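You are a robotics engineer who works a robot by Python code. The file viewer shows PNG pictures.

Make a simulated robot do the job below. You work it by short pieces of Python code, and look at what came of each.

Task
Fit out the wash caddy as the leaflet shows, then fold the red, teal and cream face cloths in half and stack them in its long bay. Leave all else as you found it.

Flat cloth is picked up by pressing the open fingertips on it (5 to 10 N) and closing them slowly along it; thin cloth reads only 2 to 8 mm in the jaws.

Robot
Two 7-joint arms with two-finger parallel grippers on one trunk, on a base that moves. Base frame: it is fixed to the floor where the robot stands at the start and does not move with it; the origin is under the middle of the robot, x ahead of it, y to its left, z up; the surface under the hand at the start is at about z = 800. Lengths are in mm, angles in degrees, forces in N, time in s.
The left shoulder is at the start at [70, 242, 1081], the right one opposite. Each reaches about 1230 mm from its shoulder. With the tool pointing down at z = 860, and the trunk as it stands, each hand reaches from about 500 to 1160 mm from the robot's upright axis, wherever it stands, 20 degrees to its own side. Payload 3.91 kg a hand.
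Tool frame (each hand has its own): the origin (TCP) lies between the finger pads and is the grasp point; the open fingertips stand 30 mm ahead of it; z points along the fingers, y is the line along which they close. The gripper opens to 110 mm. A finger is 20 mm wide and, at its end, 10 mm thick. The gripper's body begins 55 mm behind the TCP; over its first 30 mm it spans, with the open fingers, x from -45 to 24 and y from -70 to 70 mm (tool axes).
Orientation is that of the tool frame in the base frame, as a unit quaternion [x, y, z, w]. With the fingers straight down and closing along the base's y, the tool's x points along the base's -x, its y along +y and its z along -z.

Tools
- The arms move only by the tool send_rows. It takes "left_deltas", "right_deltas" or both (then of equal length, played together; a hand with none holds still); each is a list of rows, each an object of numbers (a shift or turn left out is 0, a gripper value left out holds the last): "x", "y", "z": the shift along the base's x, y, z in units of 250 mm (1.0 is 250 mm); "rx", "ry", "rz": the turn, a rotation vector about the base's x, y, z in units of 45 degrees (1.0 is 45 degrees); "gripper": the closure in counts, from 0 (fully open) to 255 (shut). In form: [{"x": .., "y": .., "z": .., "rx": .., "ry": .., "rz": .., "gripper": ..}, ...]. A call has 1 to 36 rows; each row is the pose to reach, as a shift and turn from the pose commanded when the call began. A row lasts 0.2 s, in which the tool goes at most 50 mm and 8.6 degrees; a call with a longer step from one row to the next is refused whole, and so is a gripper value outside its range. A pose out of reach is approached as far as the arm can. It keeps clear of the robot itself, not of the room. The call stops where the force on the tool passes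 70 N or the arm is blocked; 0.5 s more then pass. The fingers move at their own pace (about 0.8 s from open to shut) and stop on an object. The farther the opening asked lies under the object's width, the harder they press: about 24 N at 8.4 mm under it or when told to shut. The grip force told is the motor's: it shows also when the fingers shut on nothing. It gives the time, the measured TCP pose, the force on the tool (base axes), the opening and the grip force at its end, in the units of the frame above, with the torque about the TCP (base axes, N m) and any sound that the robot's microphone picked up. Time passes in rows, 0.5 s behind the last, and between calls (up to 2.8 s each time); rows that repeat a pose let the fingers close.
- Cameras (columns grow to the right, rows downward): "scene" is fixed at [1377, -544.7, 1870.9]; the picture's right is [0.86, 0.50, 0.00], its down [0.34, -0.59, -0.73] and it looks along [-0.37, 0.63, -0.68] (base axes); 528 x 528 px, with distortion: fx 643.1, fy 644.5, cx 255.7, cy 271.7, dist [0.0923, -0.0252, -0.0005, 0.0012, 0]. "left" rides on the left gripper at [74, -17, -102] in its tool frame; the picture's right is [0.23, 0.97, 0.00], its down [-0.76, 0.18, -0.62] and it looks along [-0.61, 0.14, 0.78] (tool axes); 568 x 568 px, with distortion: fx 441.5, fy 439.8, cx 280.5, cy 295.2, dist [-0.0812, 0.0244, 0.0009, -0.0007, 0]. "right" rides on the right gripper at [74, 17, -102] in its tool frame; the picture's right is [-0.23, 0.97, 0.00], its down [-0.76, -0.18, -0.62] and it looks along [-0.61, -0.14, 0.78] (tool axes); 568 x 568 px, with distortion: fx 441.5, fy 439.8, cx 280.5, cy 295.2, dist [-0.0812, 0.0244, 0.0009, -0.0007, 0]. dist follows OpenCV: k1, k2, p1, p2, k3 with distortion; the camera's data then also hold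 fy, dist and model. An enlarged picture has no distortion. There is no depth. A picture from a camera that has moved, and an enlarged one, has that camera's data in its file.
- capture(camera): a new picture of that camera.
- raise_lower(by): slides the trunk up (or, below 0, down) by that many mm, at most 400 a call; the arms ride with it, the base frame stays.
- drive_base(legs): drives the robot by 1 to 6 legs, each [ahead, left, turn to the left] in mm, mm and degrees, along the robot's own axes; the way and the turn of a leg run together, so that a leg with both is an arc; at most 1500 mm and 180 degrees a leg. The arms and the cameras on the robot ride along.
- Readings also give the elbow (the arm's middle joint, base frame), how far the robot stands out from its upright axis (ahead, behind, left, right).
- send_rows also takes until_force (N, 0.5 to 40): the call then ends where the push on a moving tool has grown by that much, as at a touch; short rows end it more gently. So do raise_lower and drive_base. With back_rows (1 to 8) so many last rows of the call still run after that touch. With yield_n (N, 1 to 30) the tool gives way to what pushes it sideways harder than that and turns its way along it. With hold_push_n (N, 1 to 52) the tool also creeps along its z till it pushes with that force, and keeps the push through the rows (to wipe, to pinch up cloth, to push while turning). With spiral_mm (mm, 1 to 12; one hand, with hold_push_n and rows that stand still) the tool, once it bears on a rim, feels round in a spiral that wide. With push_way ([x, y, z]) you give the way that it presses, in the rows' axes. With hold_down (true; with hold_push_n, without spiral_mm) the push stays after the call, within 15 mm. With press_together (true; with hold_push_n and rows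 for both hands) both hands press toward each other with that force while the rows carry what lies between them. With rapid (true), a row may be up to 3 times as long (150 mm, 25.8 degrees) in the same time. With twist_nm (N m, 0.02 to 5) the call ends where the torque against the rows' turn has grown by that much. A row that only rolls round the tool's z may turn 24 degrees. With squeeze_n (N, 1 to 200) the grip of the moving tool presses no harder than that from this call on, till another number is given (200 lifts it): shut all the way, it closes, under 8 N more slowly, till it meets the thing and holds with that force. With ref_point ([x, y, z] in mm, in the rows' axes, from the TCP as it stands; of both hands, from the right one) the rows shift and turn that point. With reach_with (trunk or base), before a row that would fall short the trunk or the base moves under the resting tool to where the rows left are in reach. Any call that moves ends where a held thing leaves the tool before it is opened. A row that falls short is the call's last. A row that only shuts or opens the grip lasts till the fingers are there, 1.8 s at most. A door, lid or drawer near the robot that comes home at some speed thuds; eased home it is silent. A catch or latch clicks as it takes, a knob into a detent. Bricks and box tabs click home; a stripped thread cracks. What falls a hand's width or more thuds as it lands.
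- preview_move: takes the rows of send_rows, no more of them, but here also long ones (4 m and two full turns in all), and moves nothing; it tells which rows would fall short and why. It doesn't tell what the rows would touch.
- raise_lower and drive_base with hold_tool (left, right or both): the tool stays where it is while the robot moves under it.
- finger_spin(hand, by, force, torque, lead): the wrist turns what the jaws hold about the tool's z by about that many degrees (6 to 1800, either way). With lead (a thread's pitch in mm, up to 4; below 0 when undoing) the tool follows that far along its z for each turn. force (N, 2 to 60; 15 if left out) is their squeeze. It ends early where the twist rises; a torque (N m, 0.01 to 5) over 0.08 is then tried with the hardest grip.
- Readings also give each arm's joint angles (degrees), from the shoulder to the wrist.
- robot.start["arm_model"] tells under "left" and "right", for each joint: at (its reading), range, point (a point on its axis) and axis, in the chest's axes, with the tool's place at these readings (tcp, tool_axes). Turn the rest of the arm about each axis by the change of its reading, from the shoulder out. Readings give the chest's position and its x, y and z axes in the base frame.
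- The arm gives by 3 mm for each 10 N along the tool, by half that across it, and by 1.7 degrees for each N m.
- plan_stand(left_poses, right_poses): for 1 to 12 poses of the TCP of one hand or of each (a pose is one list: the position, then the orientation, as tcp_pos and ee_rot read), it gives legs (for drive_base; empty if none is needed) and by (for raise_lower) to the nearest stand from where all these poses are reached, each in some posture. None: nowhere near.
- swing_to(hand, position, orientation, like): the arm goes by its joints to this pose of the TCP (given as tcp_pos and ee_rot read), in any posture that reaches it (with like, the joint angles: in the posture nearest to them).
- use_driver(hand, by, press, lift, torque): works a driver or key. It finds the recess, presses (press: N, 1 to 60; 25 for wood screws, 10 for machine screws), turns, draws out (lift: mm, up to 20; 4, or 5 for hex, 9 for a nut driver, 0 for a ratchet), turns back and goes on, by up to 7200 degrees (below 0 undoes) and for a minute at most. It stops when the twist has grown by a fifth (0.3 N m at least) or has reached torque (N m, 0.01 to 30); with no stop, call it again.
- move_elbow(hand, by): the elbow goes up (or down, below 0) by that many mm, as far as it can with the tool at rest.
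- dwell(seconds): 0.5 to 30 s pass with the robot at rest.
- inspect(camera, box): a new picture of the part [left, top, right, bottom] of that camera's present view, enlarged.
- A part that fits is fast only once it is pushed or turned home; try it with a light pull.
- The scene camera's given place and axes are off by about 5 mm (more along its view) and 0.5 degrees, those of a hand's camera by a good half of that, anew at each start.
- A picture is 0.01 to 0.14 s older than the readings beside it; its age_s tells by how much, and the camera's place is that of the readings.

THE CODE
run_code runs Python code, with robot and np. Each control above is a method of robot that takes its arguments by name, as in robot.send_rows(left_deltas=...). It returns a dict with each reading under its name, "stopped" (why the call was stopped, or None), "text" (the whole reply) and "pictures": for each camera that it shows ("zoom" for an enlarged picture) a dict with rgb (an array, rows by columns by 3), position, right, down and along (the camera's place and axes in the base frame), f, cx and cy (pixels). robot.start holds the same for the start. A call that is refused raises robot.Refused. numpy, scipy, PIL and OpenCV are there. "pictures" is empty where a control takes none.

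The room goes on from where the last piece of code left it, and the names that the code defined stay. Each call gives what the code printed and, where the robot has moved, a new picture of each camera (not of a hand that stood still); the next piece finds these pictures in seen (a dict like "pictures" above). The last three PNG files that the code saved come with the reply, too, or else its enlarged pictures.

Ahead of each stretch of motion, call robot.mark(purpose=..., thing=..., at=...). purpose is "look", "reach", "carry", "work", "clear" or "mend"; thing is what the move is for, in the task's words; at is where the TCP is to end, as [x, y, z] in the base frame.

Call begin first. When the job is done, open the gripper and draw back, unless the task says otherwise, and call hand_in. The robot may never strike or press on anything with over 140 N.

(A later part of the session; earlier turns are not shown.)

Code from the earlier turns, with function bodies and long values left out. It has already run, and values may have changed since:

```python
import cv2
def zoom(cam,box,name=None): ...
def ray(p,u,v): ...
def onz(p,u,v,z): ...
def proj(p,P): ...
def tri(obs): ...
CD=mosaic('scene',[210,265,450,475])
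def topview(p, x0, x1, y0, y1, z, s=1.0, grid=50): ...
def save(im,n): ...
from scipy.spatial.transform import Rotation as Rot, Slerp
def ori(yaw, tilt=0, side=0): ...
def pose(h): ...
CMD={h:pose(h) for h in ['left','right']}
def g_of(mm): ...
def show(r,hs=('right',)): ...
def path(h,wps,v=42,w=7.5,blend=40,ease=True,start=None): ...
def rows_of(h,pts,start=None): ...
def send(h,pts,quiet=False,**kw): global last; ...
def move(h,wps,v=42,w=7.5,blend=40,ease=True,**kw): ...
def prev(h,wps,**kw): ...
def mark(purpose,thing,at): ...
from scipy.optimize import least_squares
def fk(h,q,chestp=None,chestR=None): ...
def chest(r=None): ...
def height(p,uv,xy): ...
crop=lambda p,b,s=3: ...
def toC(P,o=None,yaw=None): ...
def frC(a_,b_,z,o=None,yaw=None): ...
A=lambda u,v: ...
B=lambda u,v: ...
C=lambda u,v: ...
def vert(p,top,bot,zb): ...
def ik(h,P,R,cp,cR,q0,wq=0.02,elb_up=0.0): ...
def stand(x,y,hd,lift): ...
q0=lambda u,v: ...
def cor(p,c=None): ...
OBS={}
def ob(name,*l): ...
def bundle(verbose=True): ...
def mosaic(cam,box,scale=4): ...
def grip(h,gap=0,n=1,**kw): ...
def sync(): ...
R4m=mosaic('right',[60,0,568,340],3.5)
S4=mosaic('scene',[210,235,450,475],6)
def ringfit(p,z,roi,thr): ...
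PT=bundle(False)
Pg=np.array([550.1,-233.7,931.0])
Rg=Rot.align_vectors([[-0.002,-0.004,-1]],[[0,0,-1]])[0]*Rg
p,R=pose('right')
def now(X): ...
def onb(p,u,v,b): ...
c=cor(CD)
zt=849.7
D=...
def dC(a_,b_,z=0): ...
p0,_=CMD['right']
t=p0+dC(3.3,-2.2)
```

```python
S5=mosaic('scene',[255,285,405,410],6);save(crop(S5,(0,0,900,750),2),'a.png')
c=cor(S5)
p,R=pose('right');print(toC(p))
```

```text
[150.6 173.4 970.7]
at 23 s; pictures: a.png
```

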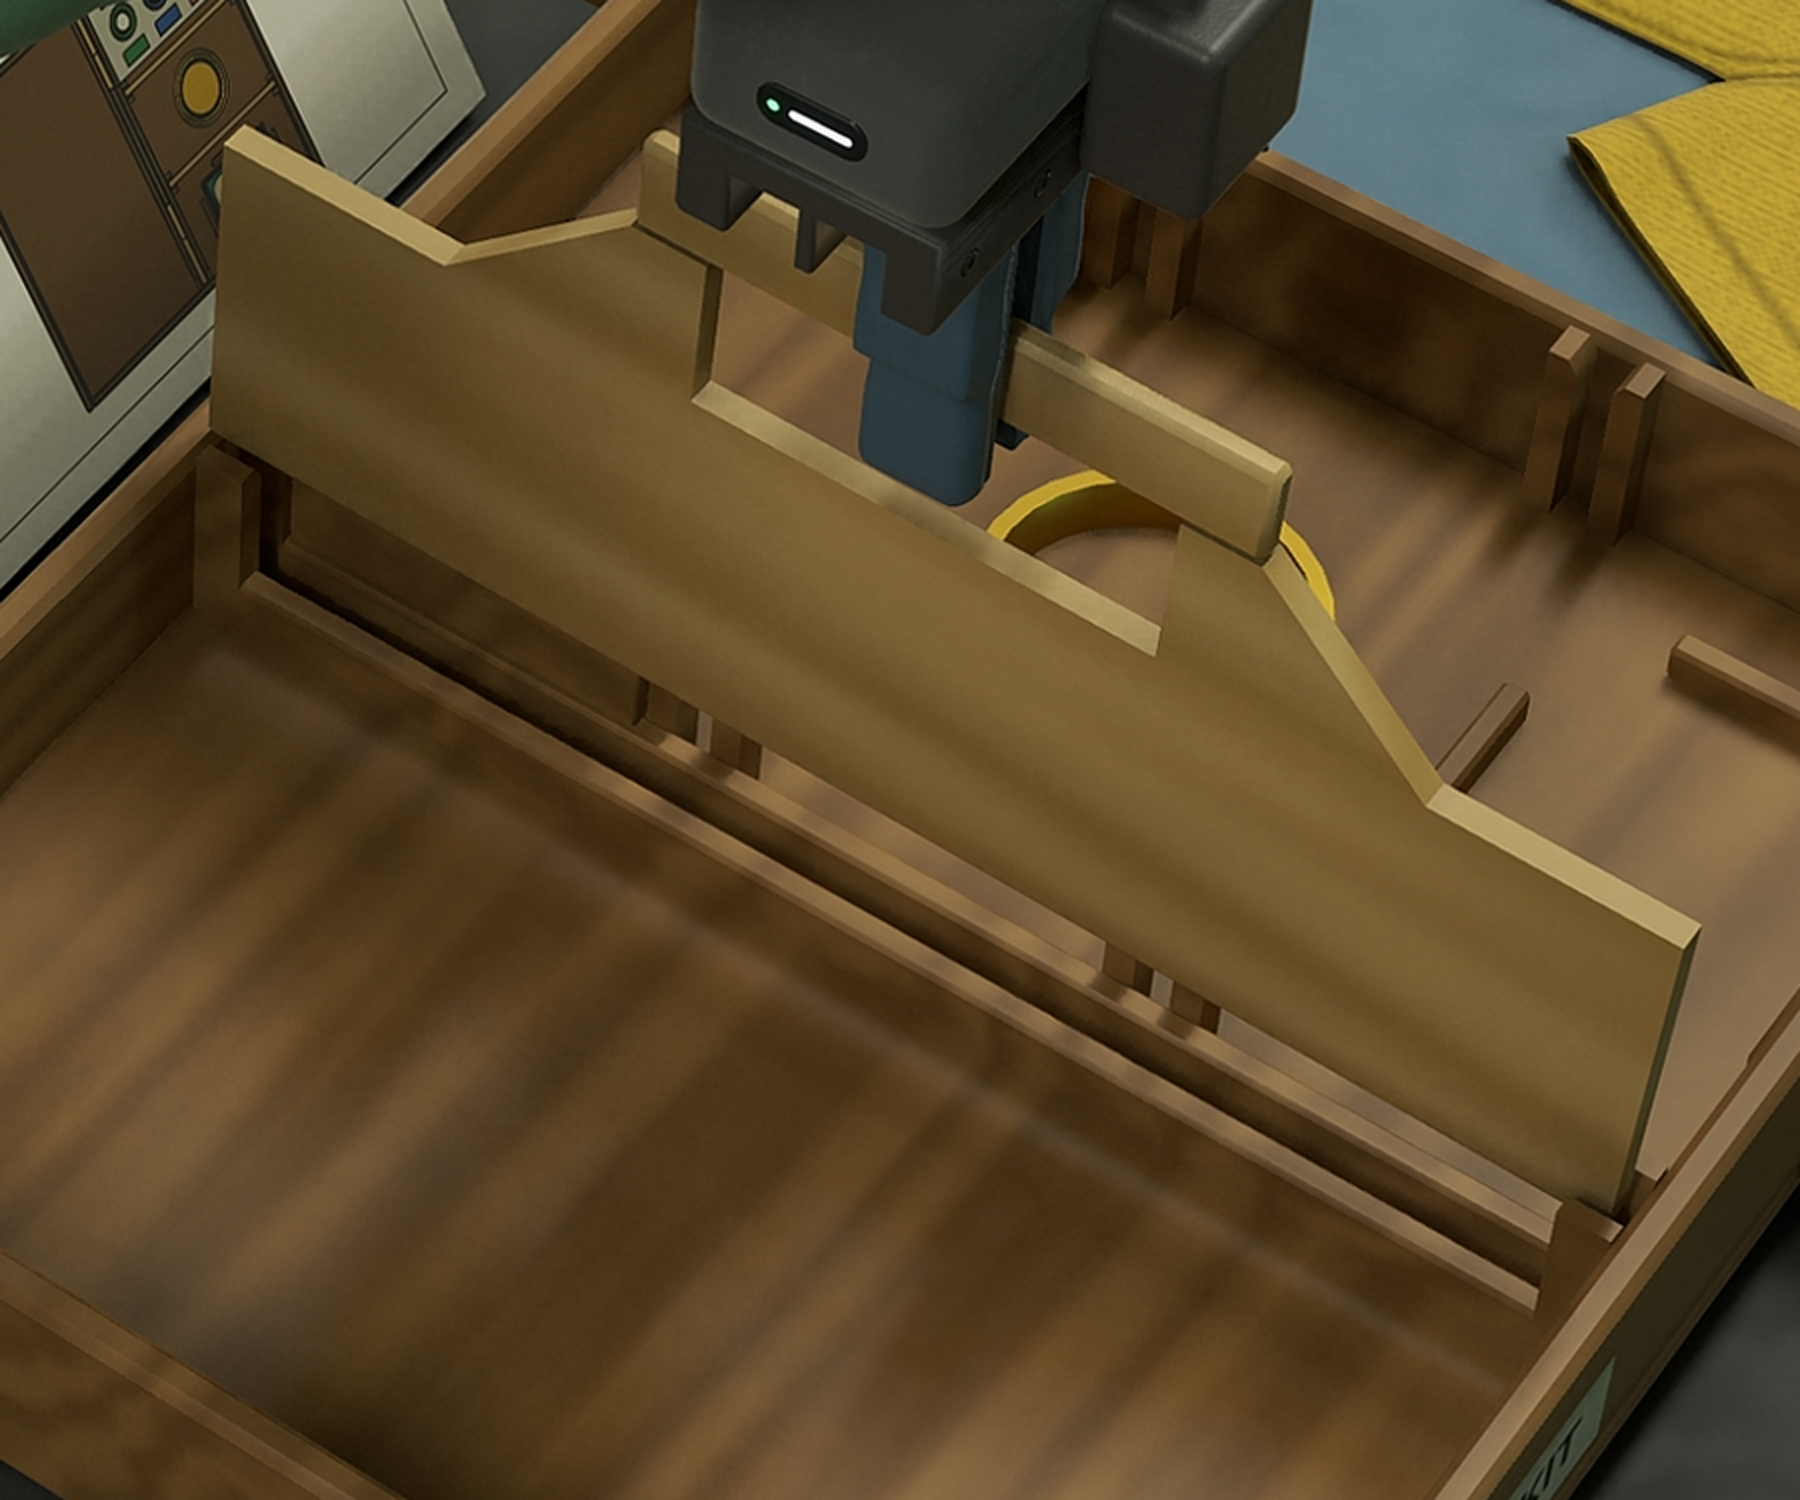

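```python
h2=lambda u,v:((u+.5)/2-.5,(v+.5)/2-.5)
for b in [171]:print(b,[onb(c,*h2(*q),b) for q in [(211,430),(1618,1215),(1684,948),(225,143)]])
print('before',[onb(cor(S4),*q,173.3) for q in [(377,453),(1092,841),(1120,697),(382,305)]])
print([toC(onz(c,*h2(*q),849.7)) for q in [(197,456),(243,481),(1562,1207),(1611,1240)]])
```

```text
171 [array([  5.6, 171. , 850.2]), array([289.1, 171. , 848.3]), array([289.7, 171. , 917.4]), array([  7., 171., 924.])]
before [array([  4.1, 173.3, 879.3]), array([287.6, 173.3, 879.5]), array([285.9, 173.3, 949.7]), array([  4.6, 173.3, 952.6])]
[array([  7.1, 164.8, 849.7]), array([ 17.1, 164.9, 849.7]), array([281.4, 165.8, 849.7]), array([290.9, 164.8, 849.7])]
at 23 s; pictures: none, as the robot has not moved
```

```python
p0,R_=CMD['right'];t=p0+dC(1.0,0)
r=move('right',[(t+[0,0,0.5],ori(-7.15,0.4),None),([t[0],t[1],926],None,None)],v=[1.2,5],blend=0,ease=False,until_force=10)
```

```text
t 24.3 stopped stopped in row 4 (right hand): the force on the tool changed by as much as was asked; the commanded pose now lies on the row's line, as far along as the tool got
right [1083.9  270.4  966.5] yaw -7.1 zax [0.002, -0.0, -1.0] F [0.0, 0.3, -1.1] M [-0.05, -0.01, 0.0] gap 5.8 24.3 J [87.3, 10.8, -98.8, 73.8, -90.4, 79.8, -109.7] elb [818.0, -158.0, 1250.0]
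["right joints allow a turn about the tool's z of: [280.0, -60.0]", "stopped in row 4 (right hand): the force on the tool changed by as much as was asked; the commanded pose now lies on the row's line, as far along as the tool got"]
at 24 s; pictures: scene, right
```

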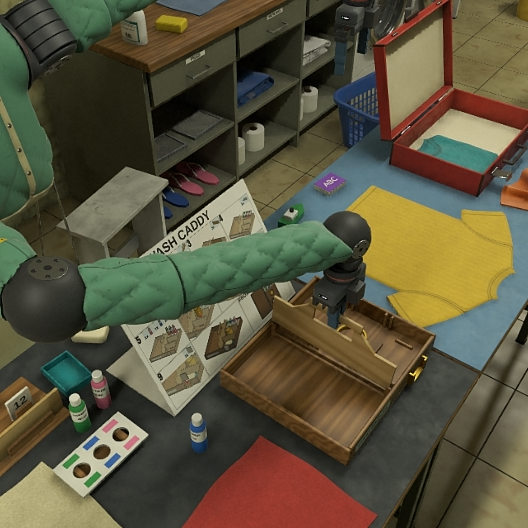

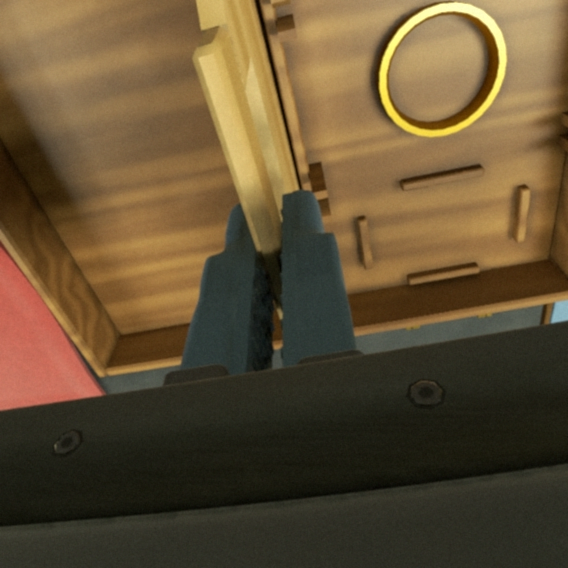

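```python
S5=mosaic('scene',[255,285,405,410],6);save(crop(S5,(0,0,900,750),2),'a.png')
save(zoom('scene',[262,305,298,341]),'b.png');save(zoom('scene',[372,368,408,404]),'c.png')
```

```text
at 24 s; pictures: a.png, b.png, c.png
```

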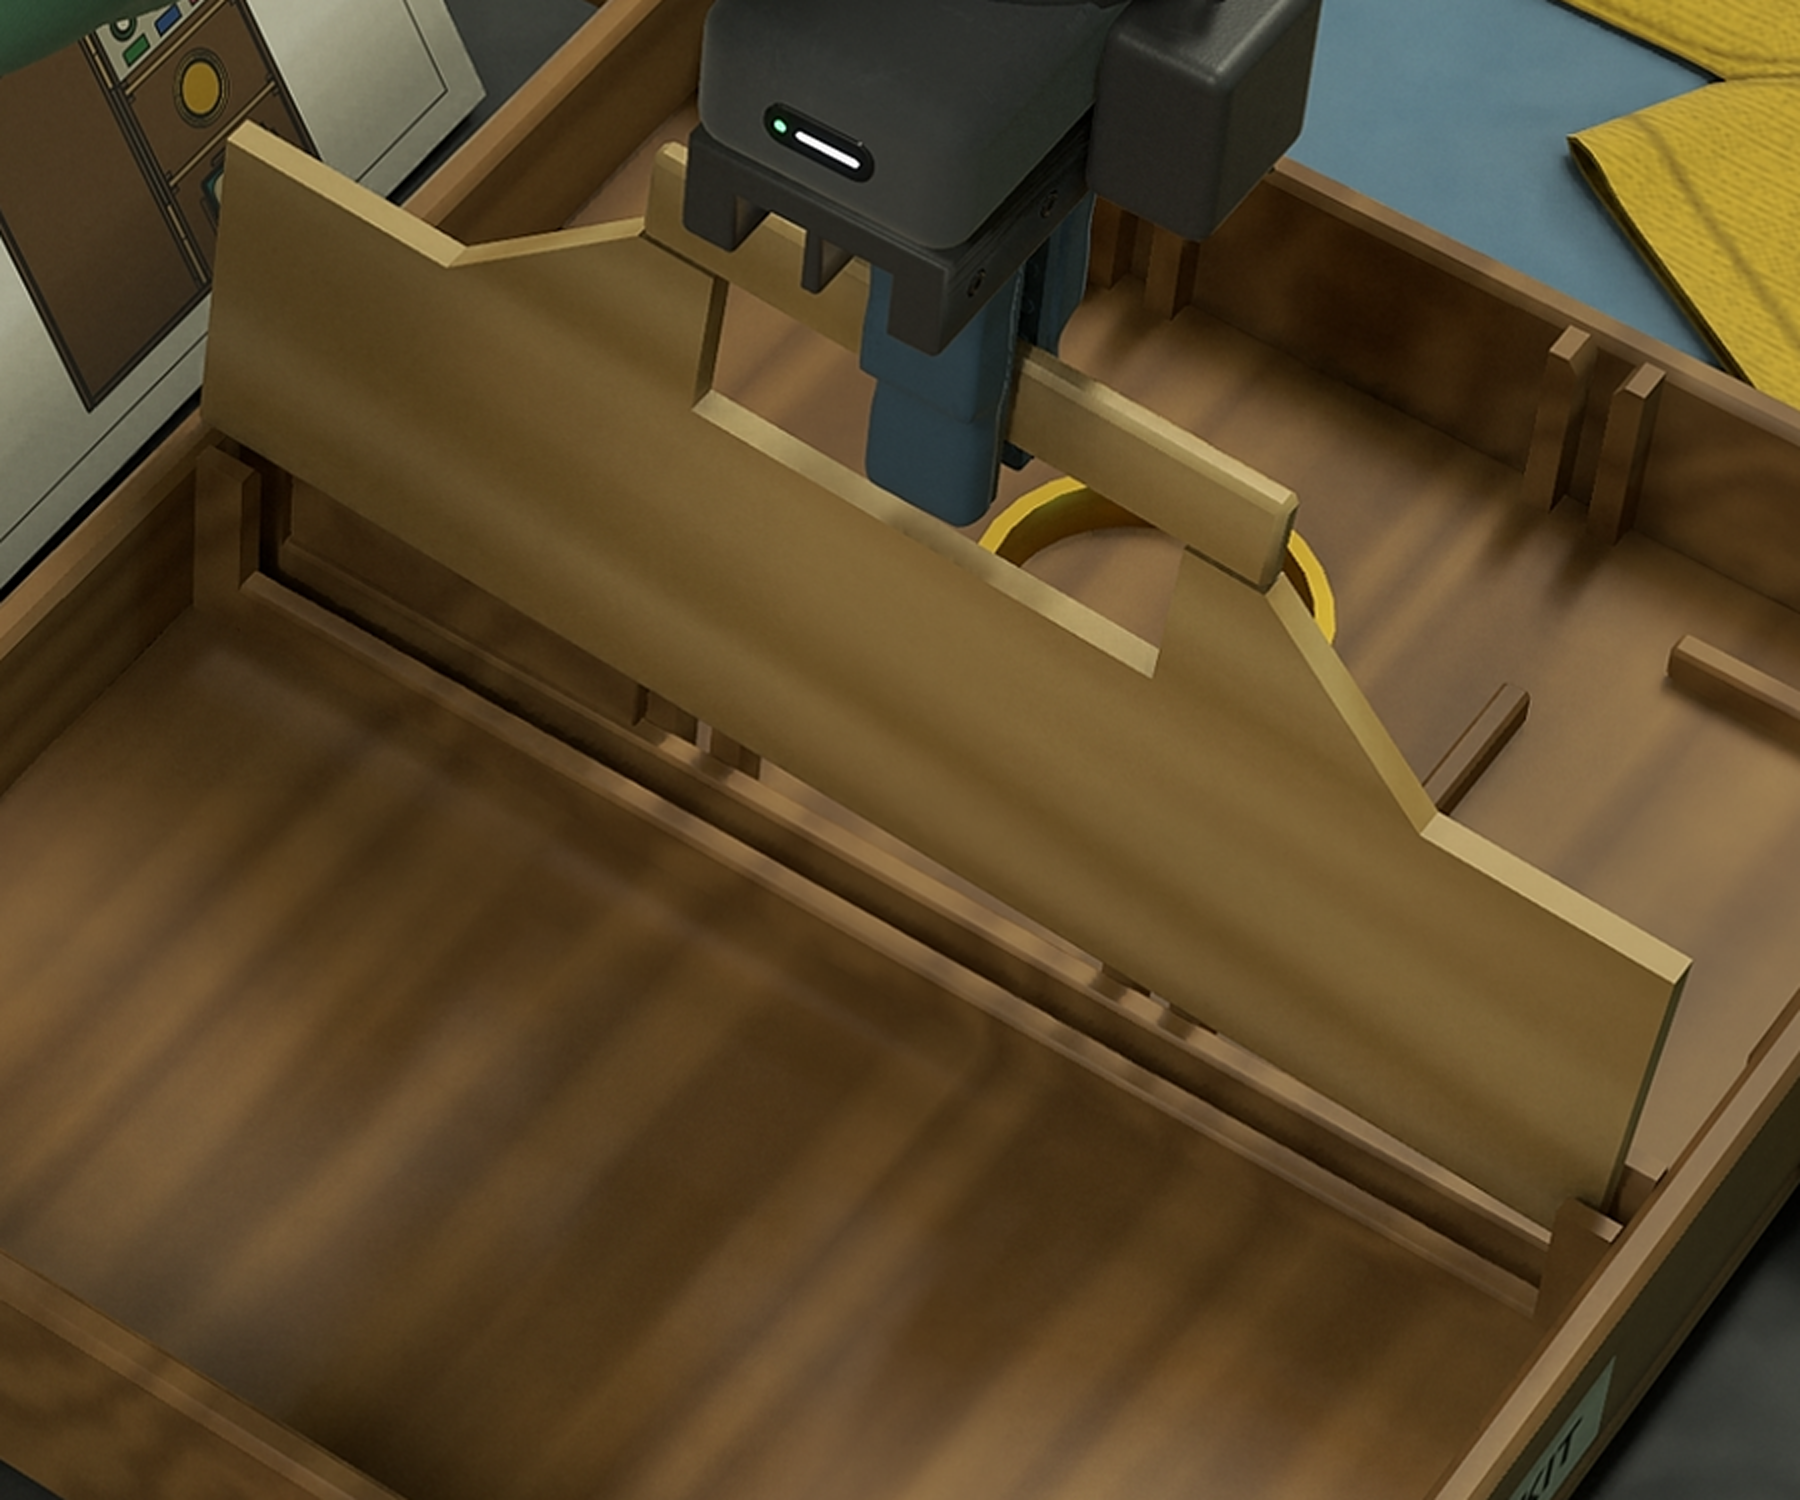

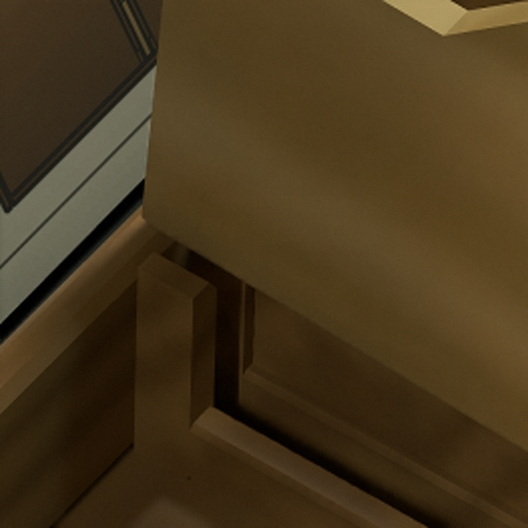

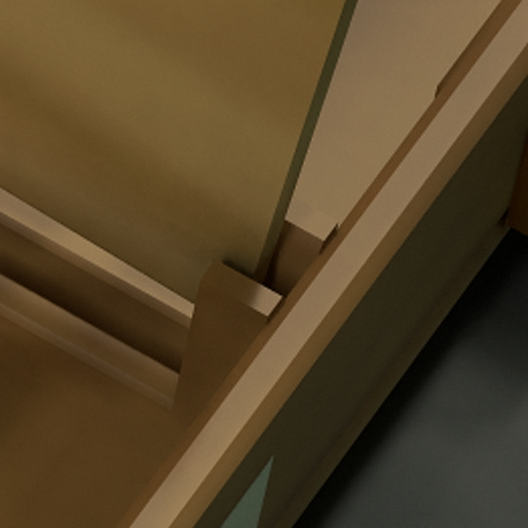

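```python
c=cor(S5)
Q=[onb(c,*h2(*q),171) for q in [(203,423),(1150,677),(1675,985),(229,138),(447,267),(1422,833),(1603,1208)]];print(Q)
Qb=[onb(cor(S4),*q,173.3) for q in [(377,453),(855,553),(1120,697),(382,305),(495,363),(993,624)]];print(Qb)
ang=lambda a,b:np.degrees(np.arctan2(b[2]-a[2],b[0]-a[0]))
print(ang(Q[3],Q[2]),ang(Qb[3],Qb[2]),ang(Q[4],Q[5]),ang(Qb[4],Qb[5]),np.linalg.norm(Q[3]-Q[2]),np.linalg.norm(Qb[3]-Qb[2]))
```

```text
[array([  3.8, 171. , 850.9]), array([193. , 171. , 914.3]), array([289.6, 171. , 908.2]), array([  7.8, 171. , 925.7]), array([ 53.6, 171. , 922.5]), array([243.7, 171. , 911.9]), array([286.4, 171. , 848. ])]
[array([  4.1, 173.3, 879.3]), array([191. , 173.3, 952.1]), array([285.9, 173.3, 949.7]), array([  4.6, 173.3, 952.6]), array([ 51.3, 173.3, 953.1]), array([241. , 173.3, 952.6])]
-3.5578612818153674 -0.5905528747194313 -3.2096452586206397 -0.15002059125021808 282.2970901227943 281.3431877247411
at 24 s; pictures: none, as the robot has not moved
```

```python
p0,R_=CMD['right'];print(toC(p0))
p1=p0+[0,0,2];p2=p1+dC(4.2,0)
piv=frC(290.7,174,851)
R3_=ori(-7.15,0.4+3.05);dR=R3_*ori(-7.15,0.4).inv()
p3=piv+dR.apply(p2-piv);print(toC(p3))
mark('mend','handle board',p3)
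half=Rot.from_rotvec(dR.as_rotvec()/2)
pts=[(p1,R_,None),(p2,R_,None),(p2,R_,None),(piv+half.apply(p2-piv),half*R_,None),(p3,dR*R_,None)]
r=send('right',pts,until_force=10)
S5=mosaic('scene',[255,285,405,410],6);save(crop(S5,(0,0,900,750),2),'a.png')
```

```text
[152.2 173.7 966.5]
[150.3 173.7 961.2]
t 26.1 stopped stopped in row 5 (right hand): the force on the tool changed by as much as was asked; the commanded pose now lies on the row's line, as far along as the tool got
right [1084.6  270.8  966.5] yaw -7.2 zax [0.032, -0.004, -0.999] F [-0.4, 0.1, -1.0] M [-0.01, -0.05, 0.0] gap 5.8 23.7 J [87.6, 11.0, -99.2, 74.7, -91.9, 78.9, -108.5] elb [818.0, -160.0, 1252.0]
["right joints allow a turn about the tool's z of: [280.0, -60.0]", "stopped in row 5 (right hand): the force on the tool changed by as much as was asked; the commanded pose now lies on the row's line, as far along as the tool got"]
at 26 s; pictures: scene, a.png
```

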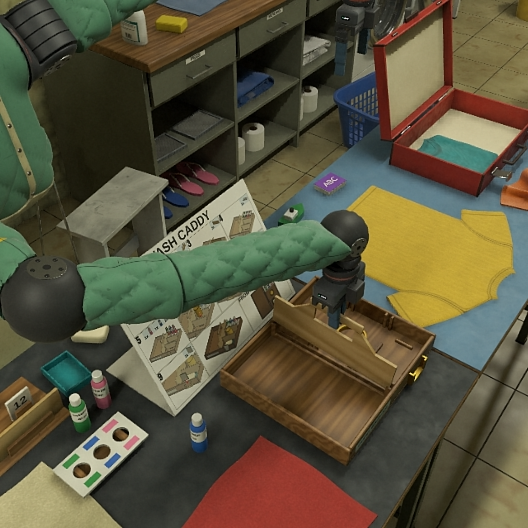

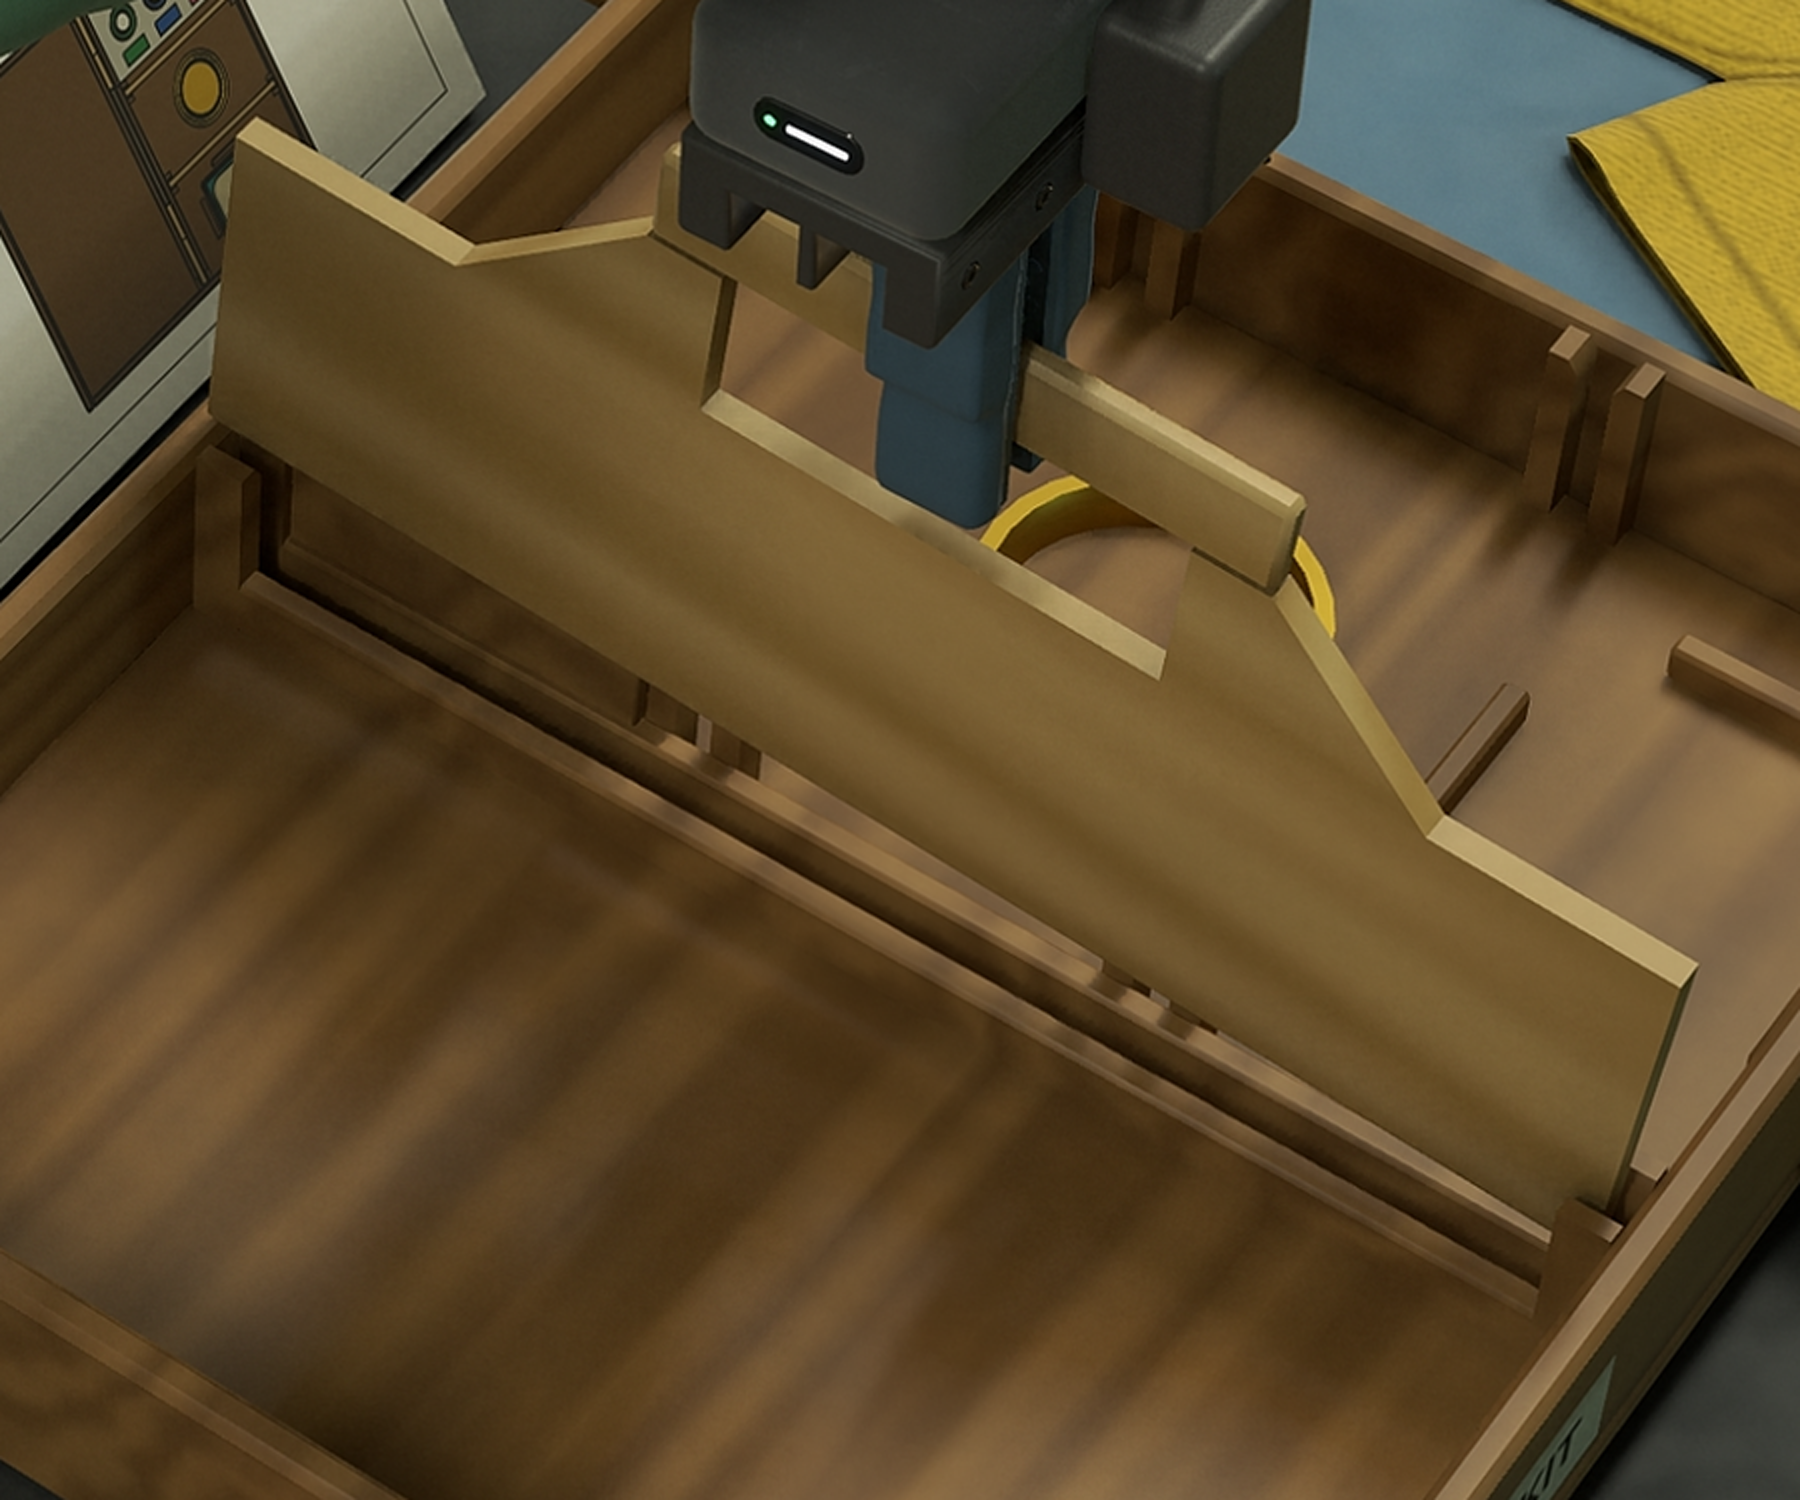

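```python
c=cor(S5);p,R=pose('right');print(toC(p))
for b in [171,172,173]:
    Q=[onb(c,*h2(*q),b) for q in [(210,412),(1160,680),(1681,989),(238,137),(455,266),(1428,836),(1610,1208)]];print(b,Q,ang(Q[4],Q[5]))
z=zoom('scene',[262,308,290,336]);z['cam']='scene';Z1=z;save(cv2.resize(cv2.convertScaleAbs(z['rgb'],alpha=1.9),None,fx=2,fy=2,interpolation=cv2.INTER_CUBIC),'b.png')
R5m=mosaic('right',[150,0,520,340],4);save(R5m,'a.png')
```

```text
[152.8 174.2 966.5]
171 [array([  5.3, 171. , 854.7]), array([194.8, 171. , 914.8]), array([290.7, 171. , 908. ]), array([  9.7, 171. , 927.1]), array([ 55.2, 171. , 923.8]), array([244.8, 171. , 911.9]), array([287.5, 171. , 848.9])] -3.58007671246338
172 [array([  4.6, 172. , 853.4]), array([194.4, 172. , 913.6]), array([290.4, 172. , 906.7]), array([  9. , 172. , 925.8]), array([ 54.6, 172. , 922.5]), array([244.4, 172. , 910.7]), array([287.2, 172. , 847.6])] -3.5800767124633768
173 [array([  3.9, 173. , 852.1]), array([193.9, 173. , 912.3]), array([290. , 173. , 905.5]), array([  8.3, 173. , 924.6]), array([ 53.9, 173. , 921.3]), array([244. , 173. , 909.4]), array([286.8, 173. , 846.2])] -3.5800767124633714
at 26 s; pictures: b.png, a.png
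```

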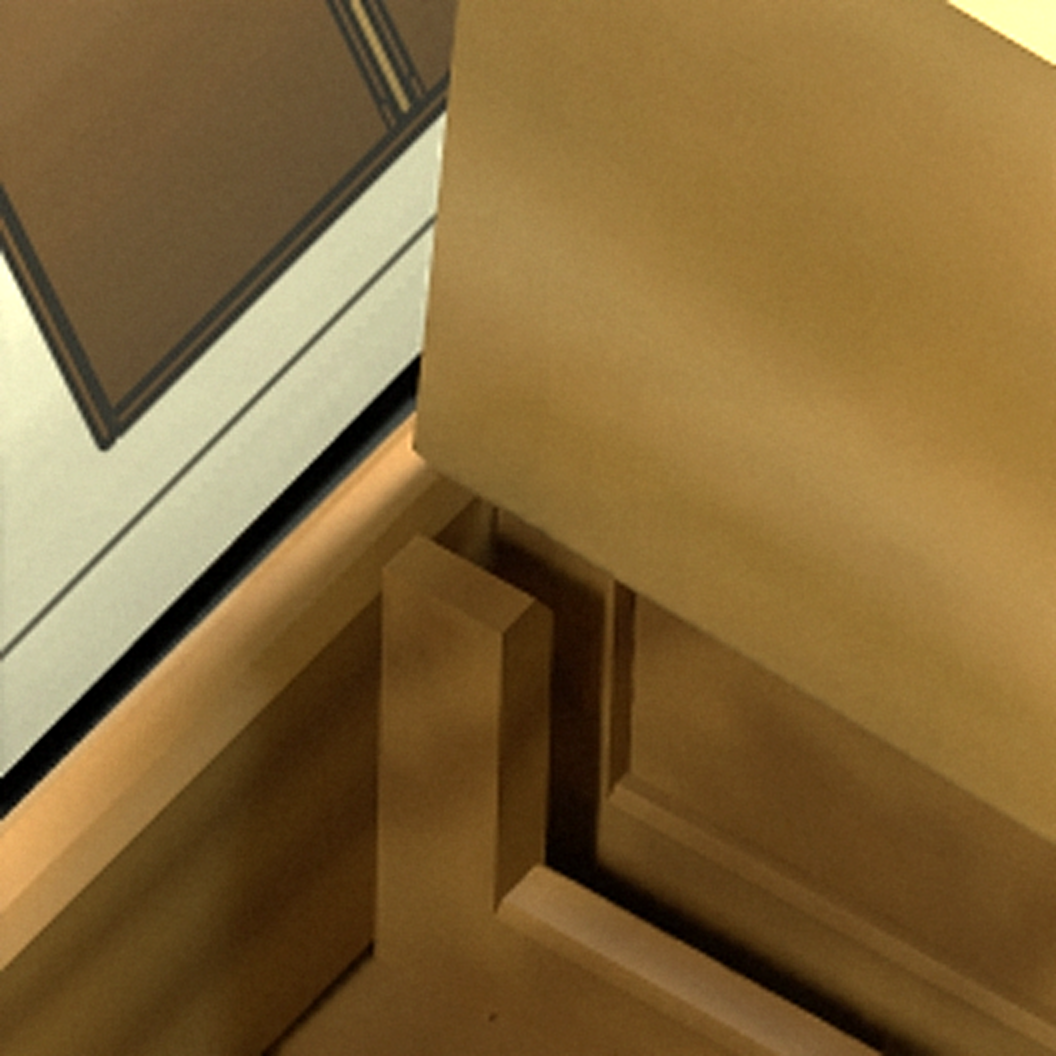

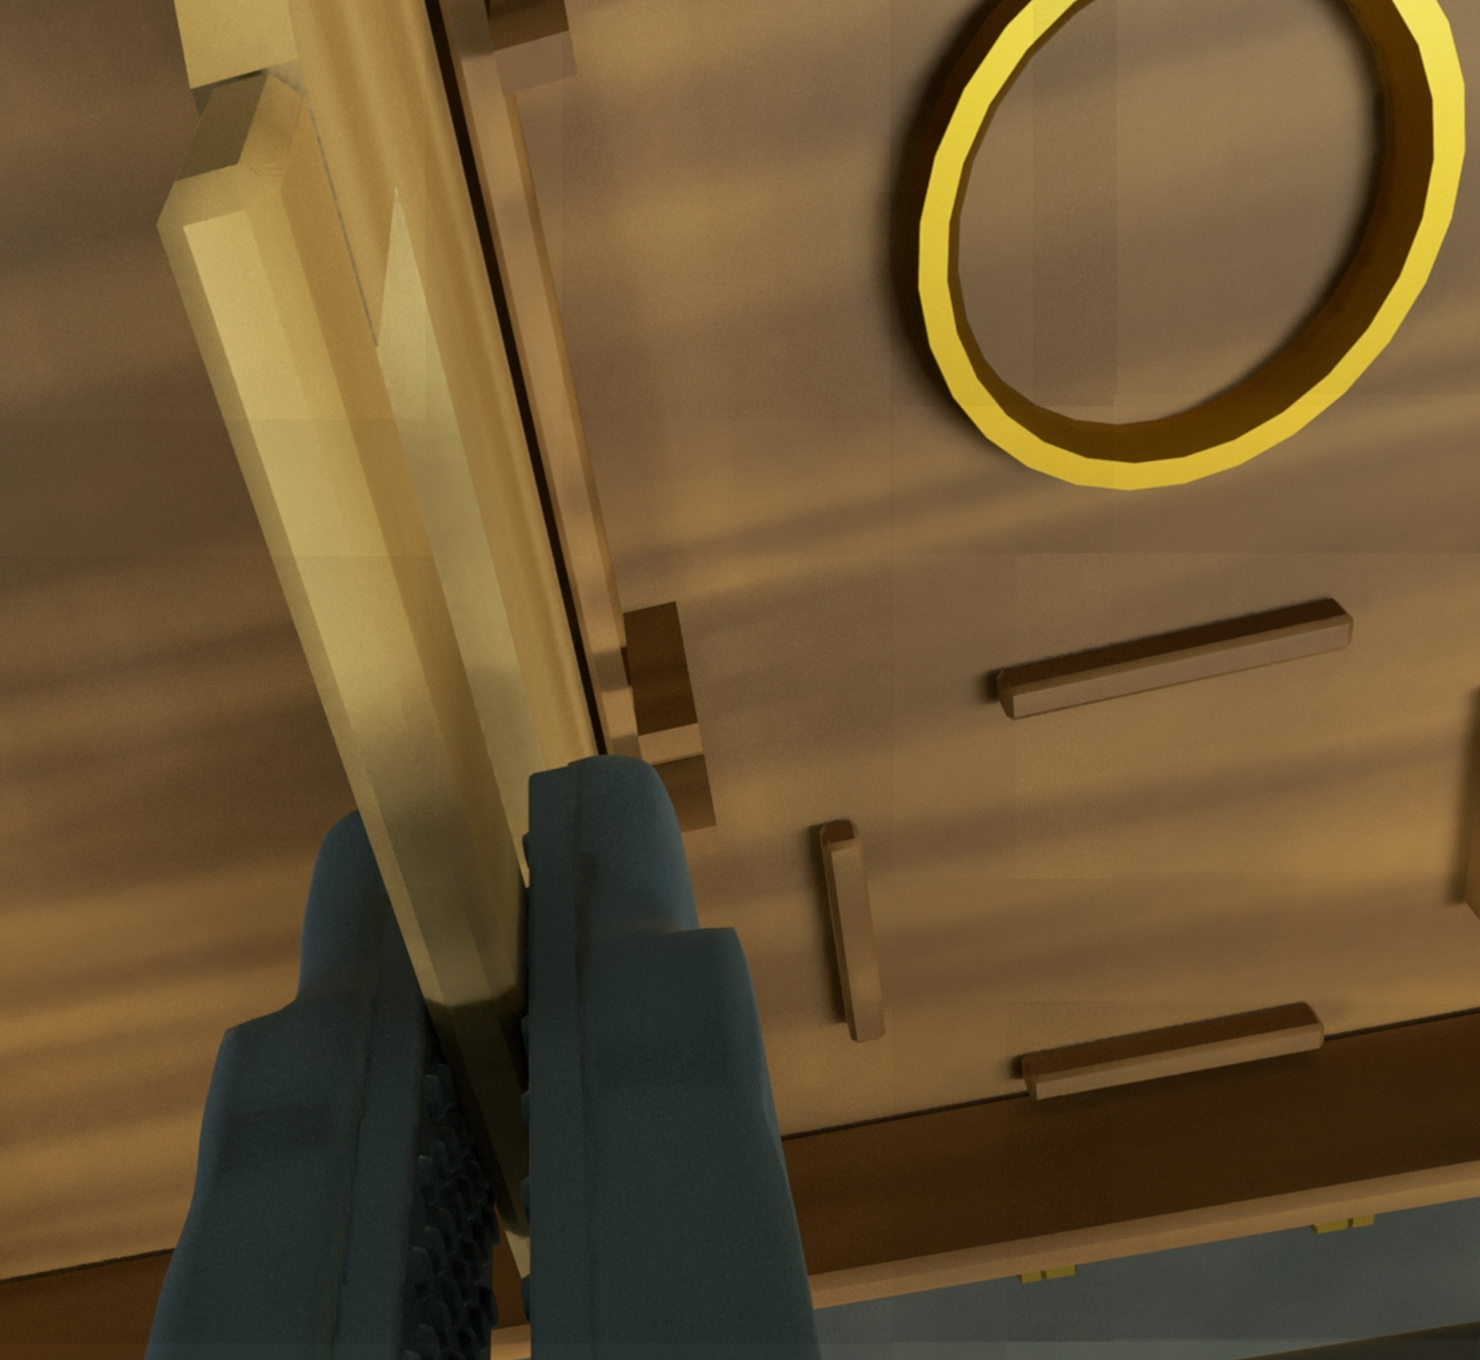

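```python
p0,R_=CMD['right']
r=send('right',[(p0+dC(3.5,-0.5),R_,None)]*2)
def board_view():
    global S5
    S5=mosaic('scene',[255,285,405,410],6);save(crop(S5,(0,0,900,750),2),'a.png')
    z=zoom('scene',[262,308,290,336]);z2=zoom('scene',[375,371,403,399]);save(cv2.convertScaleAbs(np.hstack([z['rgb'],z2['rgb']]),alpha=1.9),'b.png')
board_view();print(toC(pose('right')[0]))
```

```text
t 26.8 stopped None
right [1088.9  269.6  966.6] yaw -7.3 zax [0.032, -0.004, -0.999] F [-0.2, 0.1, -1.0] M [-0.01, -0.03, 0.0] gap 5.5 23.5 J [87.5, 10.8, -99.2, 74.0, -91.8, 79.0, -109.0] elb [818.0, -158.0, 1252.0]
["right joints allow a turn about the tool's z of: [280.0, -60.0]"]
[157.3 173.6 966.6]
at 27 s; pictures: scene, right, a.png, b.png
```

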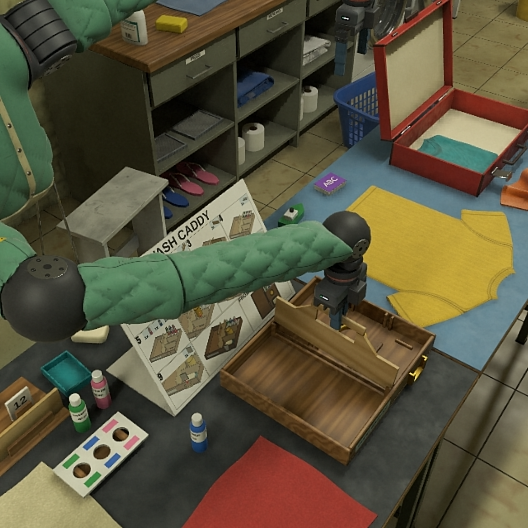

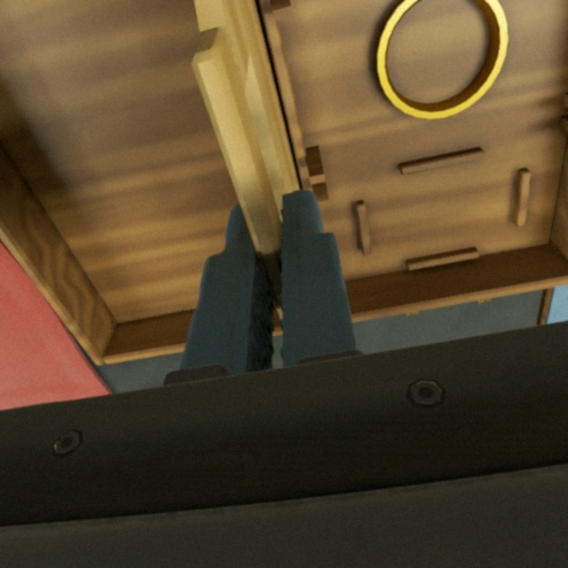

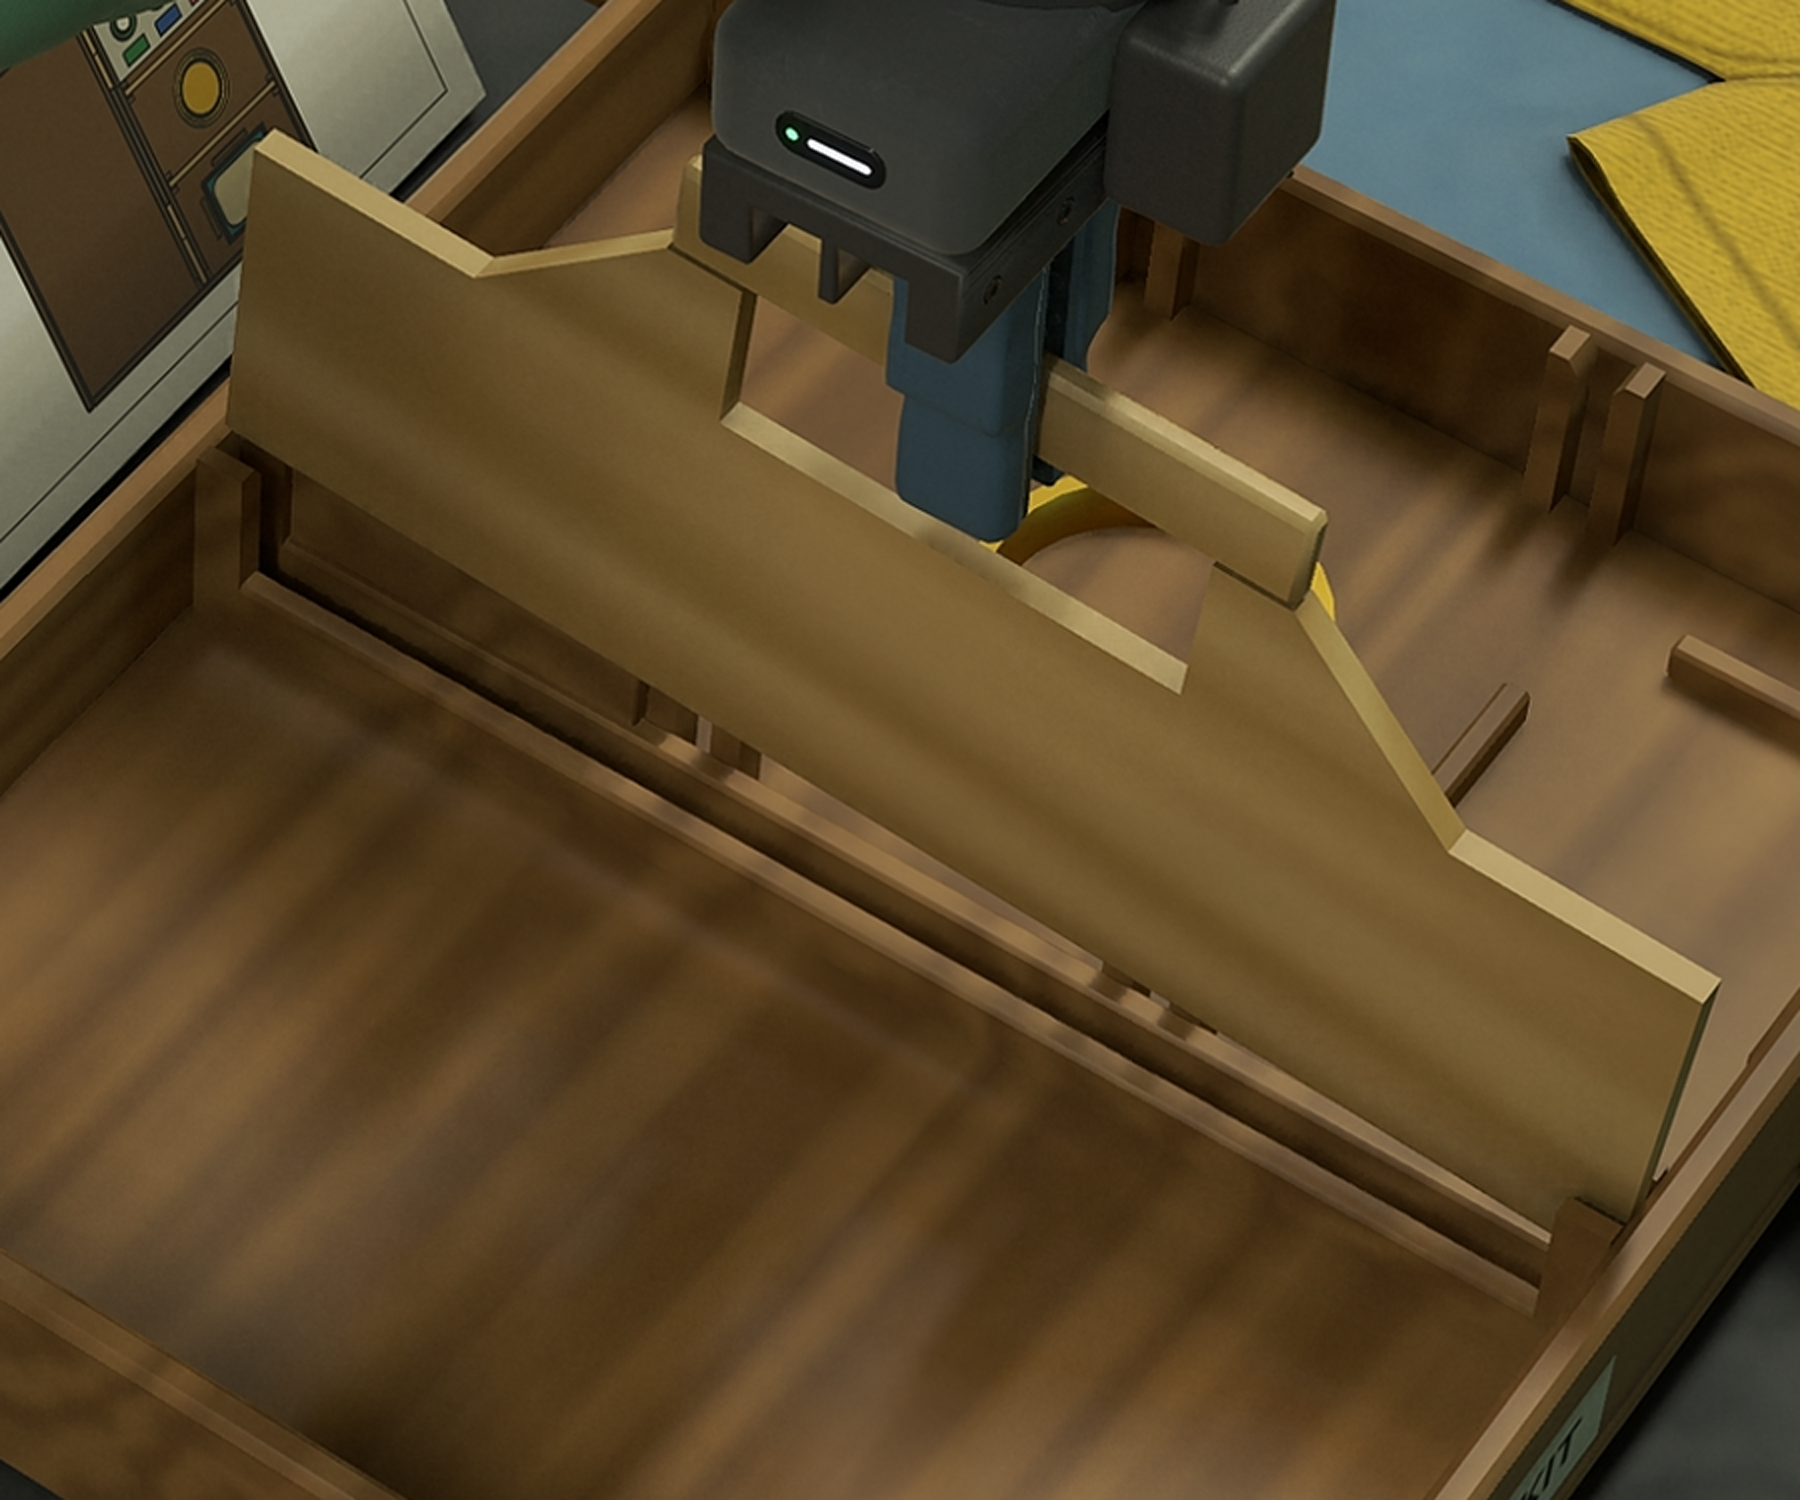

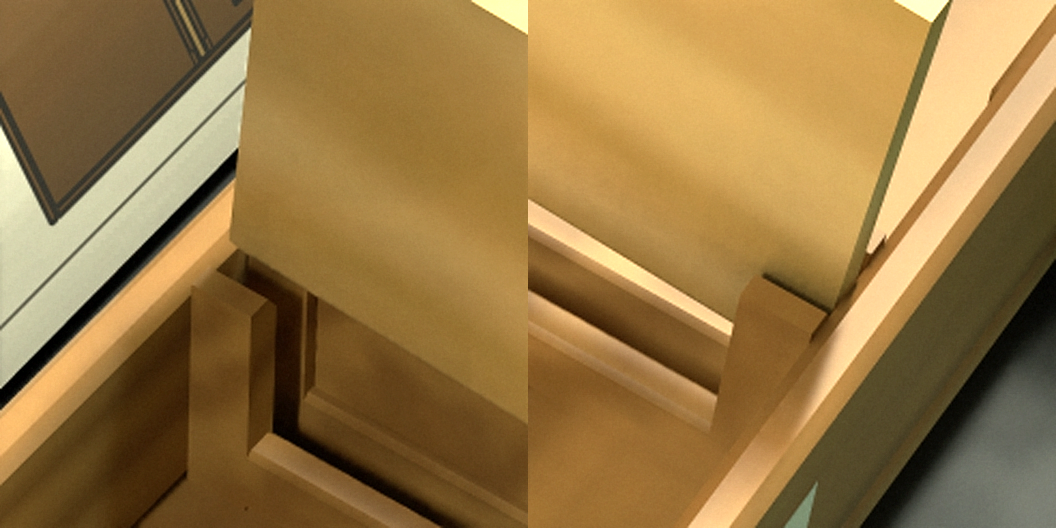

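```python
c=cor(S5);print([onb(c,*h2(*q),171.7) for q in [(227,425),(1703,1004),(255,148),(475,278),(1450,852),(1630,1220)]])
p0,R_=CMD['right'];piv=frC(291,174,851);ax=dC(0,-1)
pts=[]
for i in range(1,7):
    dR=Rot.from_rotvec(ax*np.radians(3.6*i/6));pts.append((piv+dR.apply(p0-piv)+dC(-0.5*i/6,0),dR*R_,None))
p3,R3_,_=pts[-1];print(toC(p3),R3_.as_matrix()[:,2])
for dz in [2,5,9,13,17,21,25,28,31]: pts.append((p3-[0,0,dz],R3_,None))
mark('carry','handle board',p3-[0,0,26])
r=send('right',pts,until_force=10)
board_view();print(toC(pose('right')[0]))
```

```text
[array([  8.6, 171.7, 852.9]), array([294.4, 171.7, 906.4]), array([ 12.9, 171.7, 925.7]), array([ 58.9, 171.7, 922.6]), array([248.6, 171.7, 910.1]), array([291. , 171.7, 847.7])]
[148.9 173.7 957.8] [ 0.1 -0.  -1. ]
t 30.5 stopped stopped in row 15 (right hand): the force on the tool changed by as much as was asked; the commanded pose now lies on the row's line, as far along as the tool got
right [1081.7  270.6  934.2] yaw -7.2 zax [0.092, -0.006, -0.996] F [-0.4, 0.6, -0.3] M [0.04, 0.07, -0.04] gap 5.8 24.4 J [86.3, 11.2, -101.0, 76.1, -96.2, 75.5, -106.2] elb [816.0, -161.0, 1239.0]
["right joints allow a turn about the tool's z of: [280.0, -60.0]", "stopped in row 15 (right hand): the force on the tool changed by as much as was asked; the commanded pose now lies on the row's line, as far along as the tool got"]
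[150.  173.7 934.2]
at 30 s; pictures: scene, right, a.png, b.png
```

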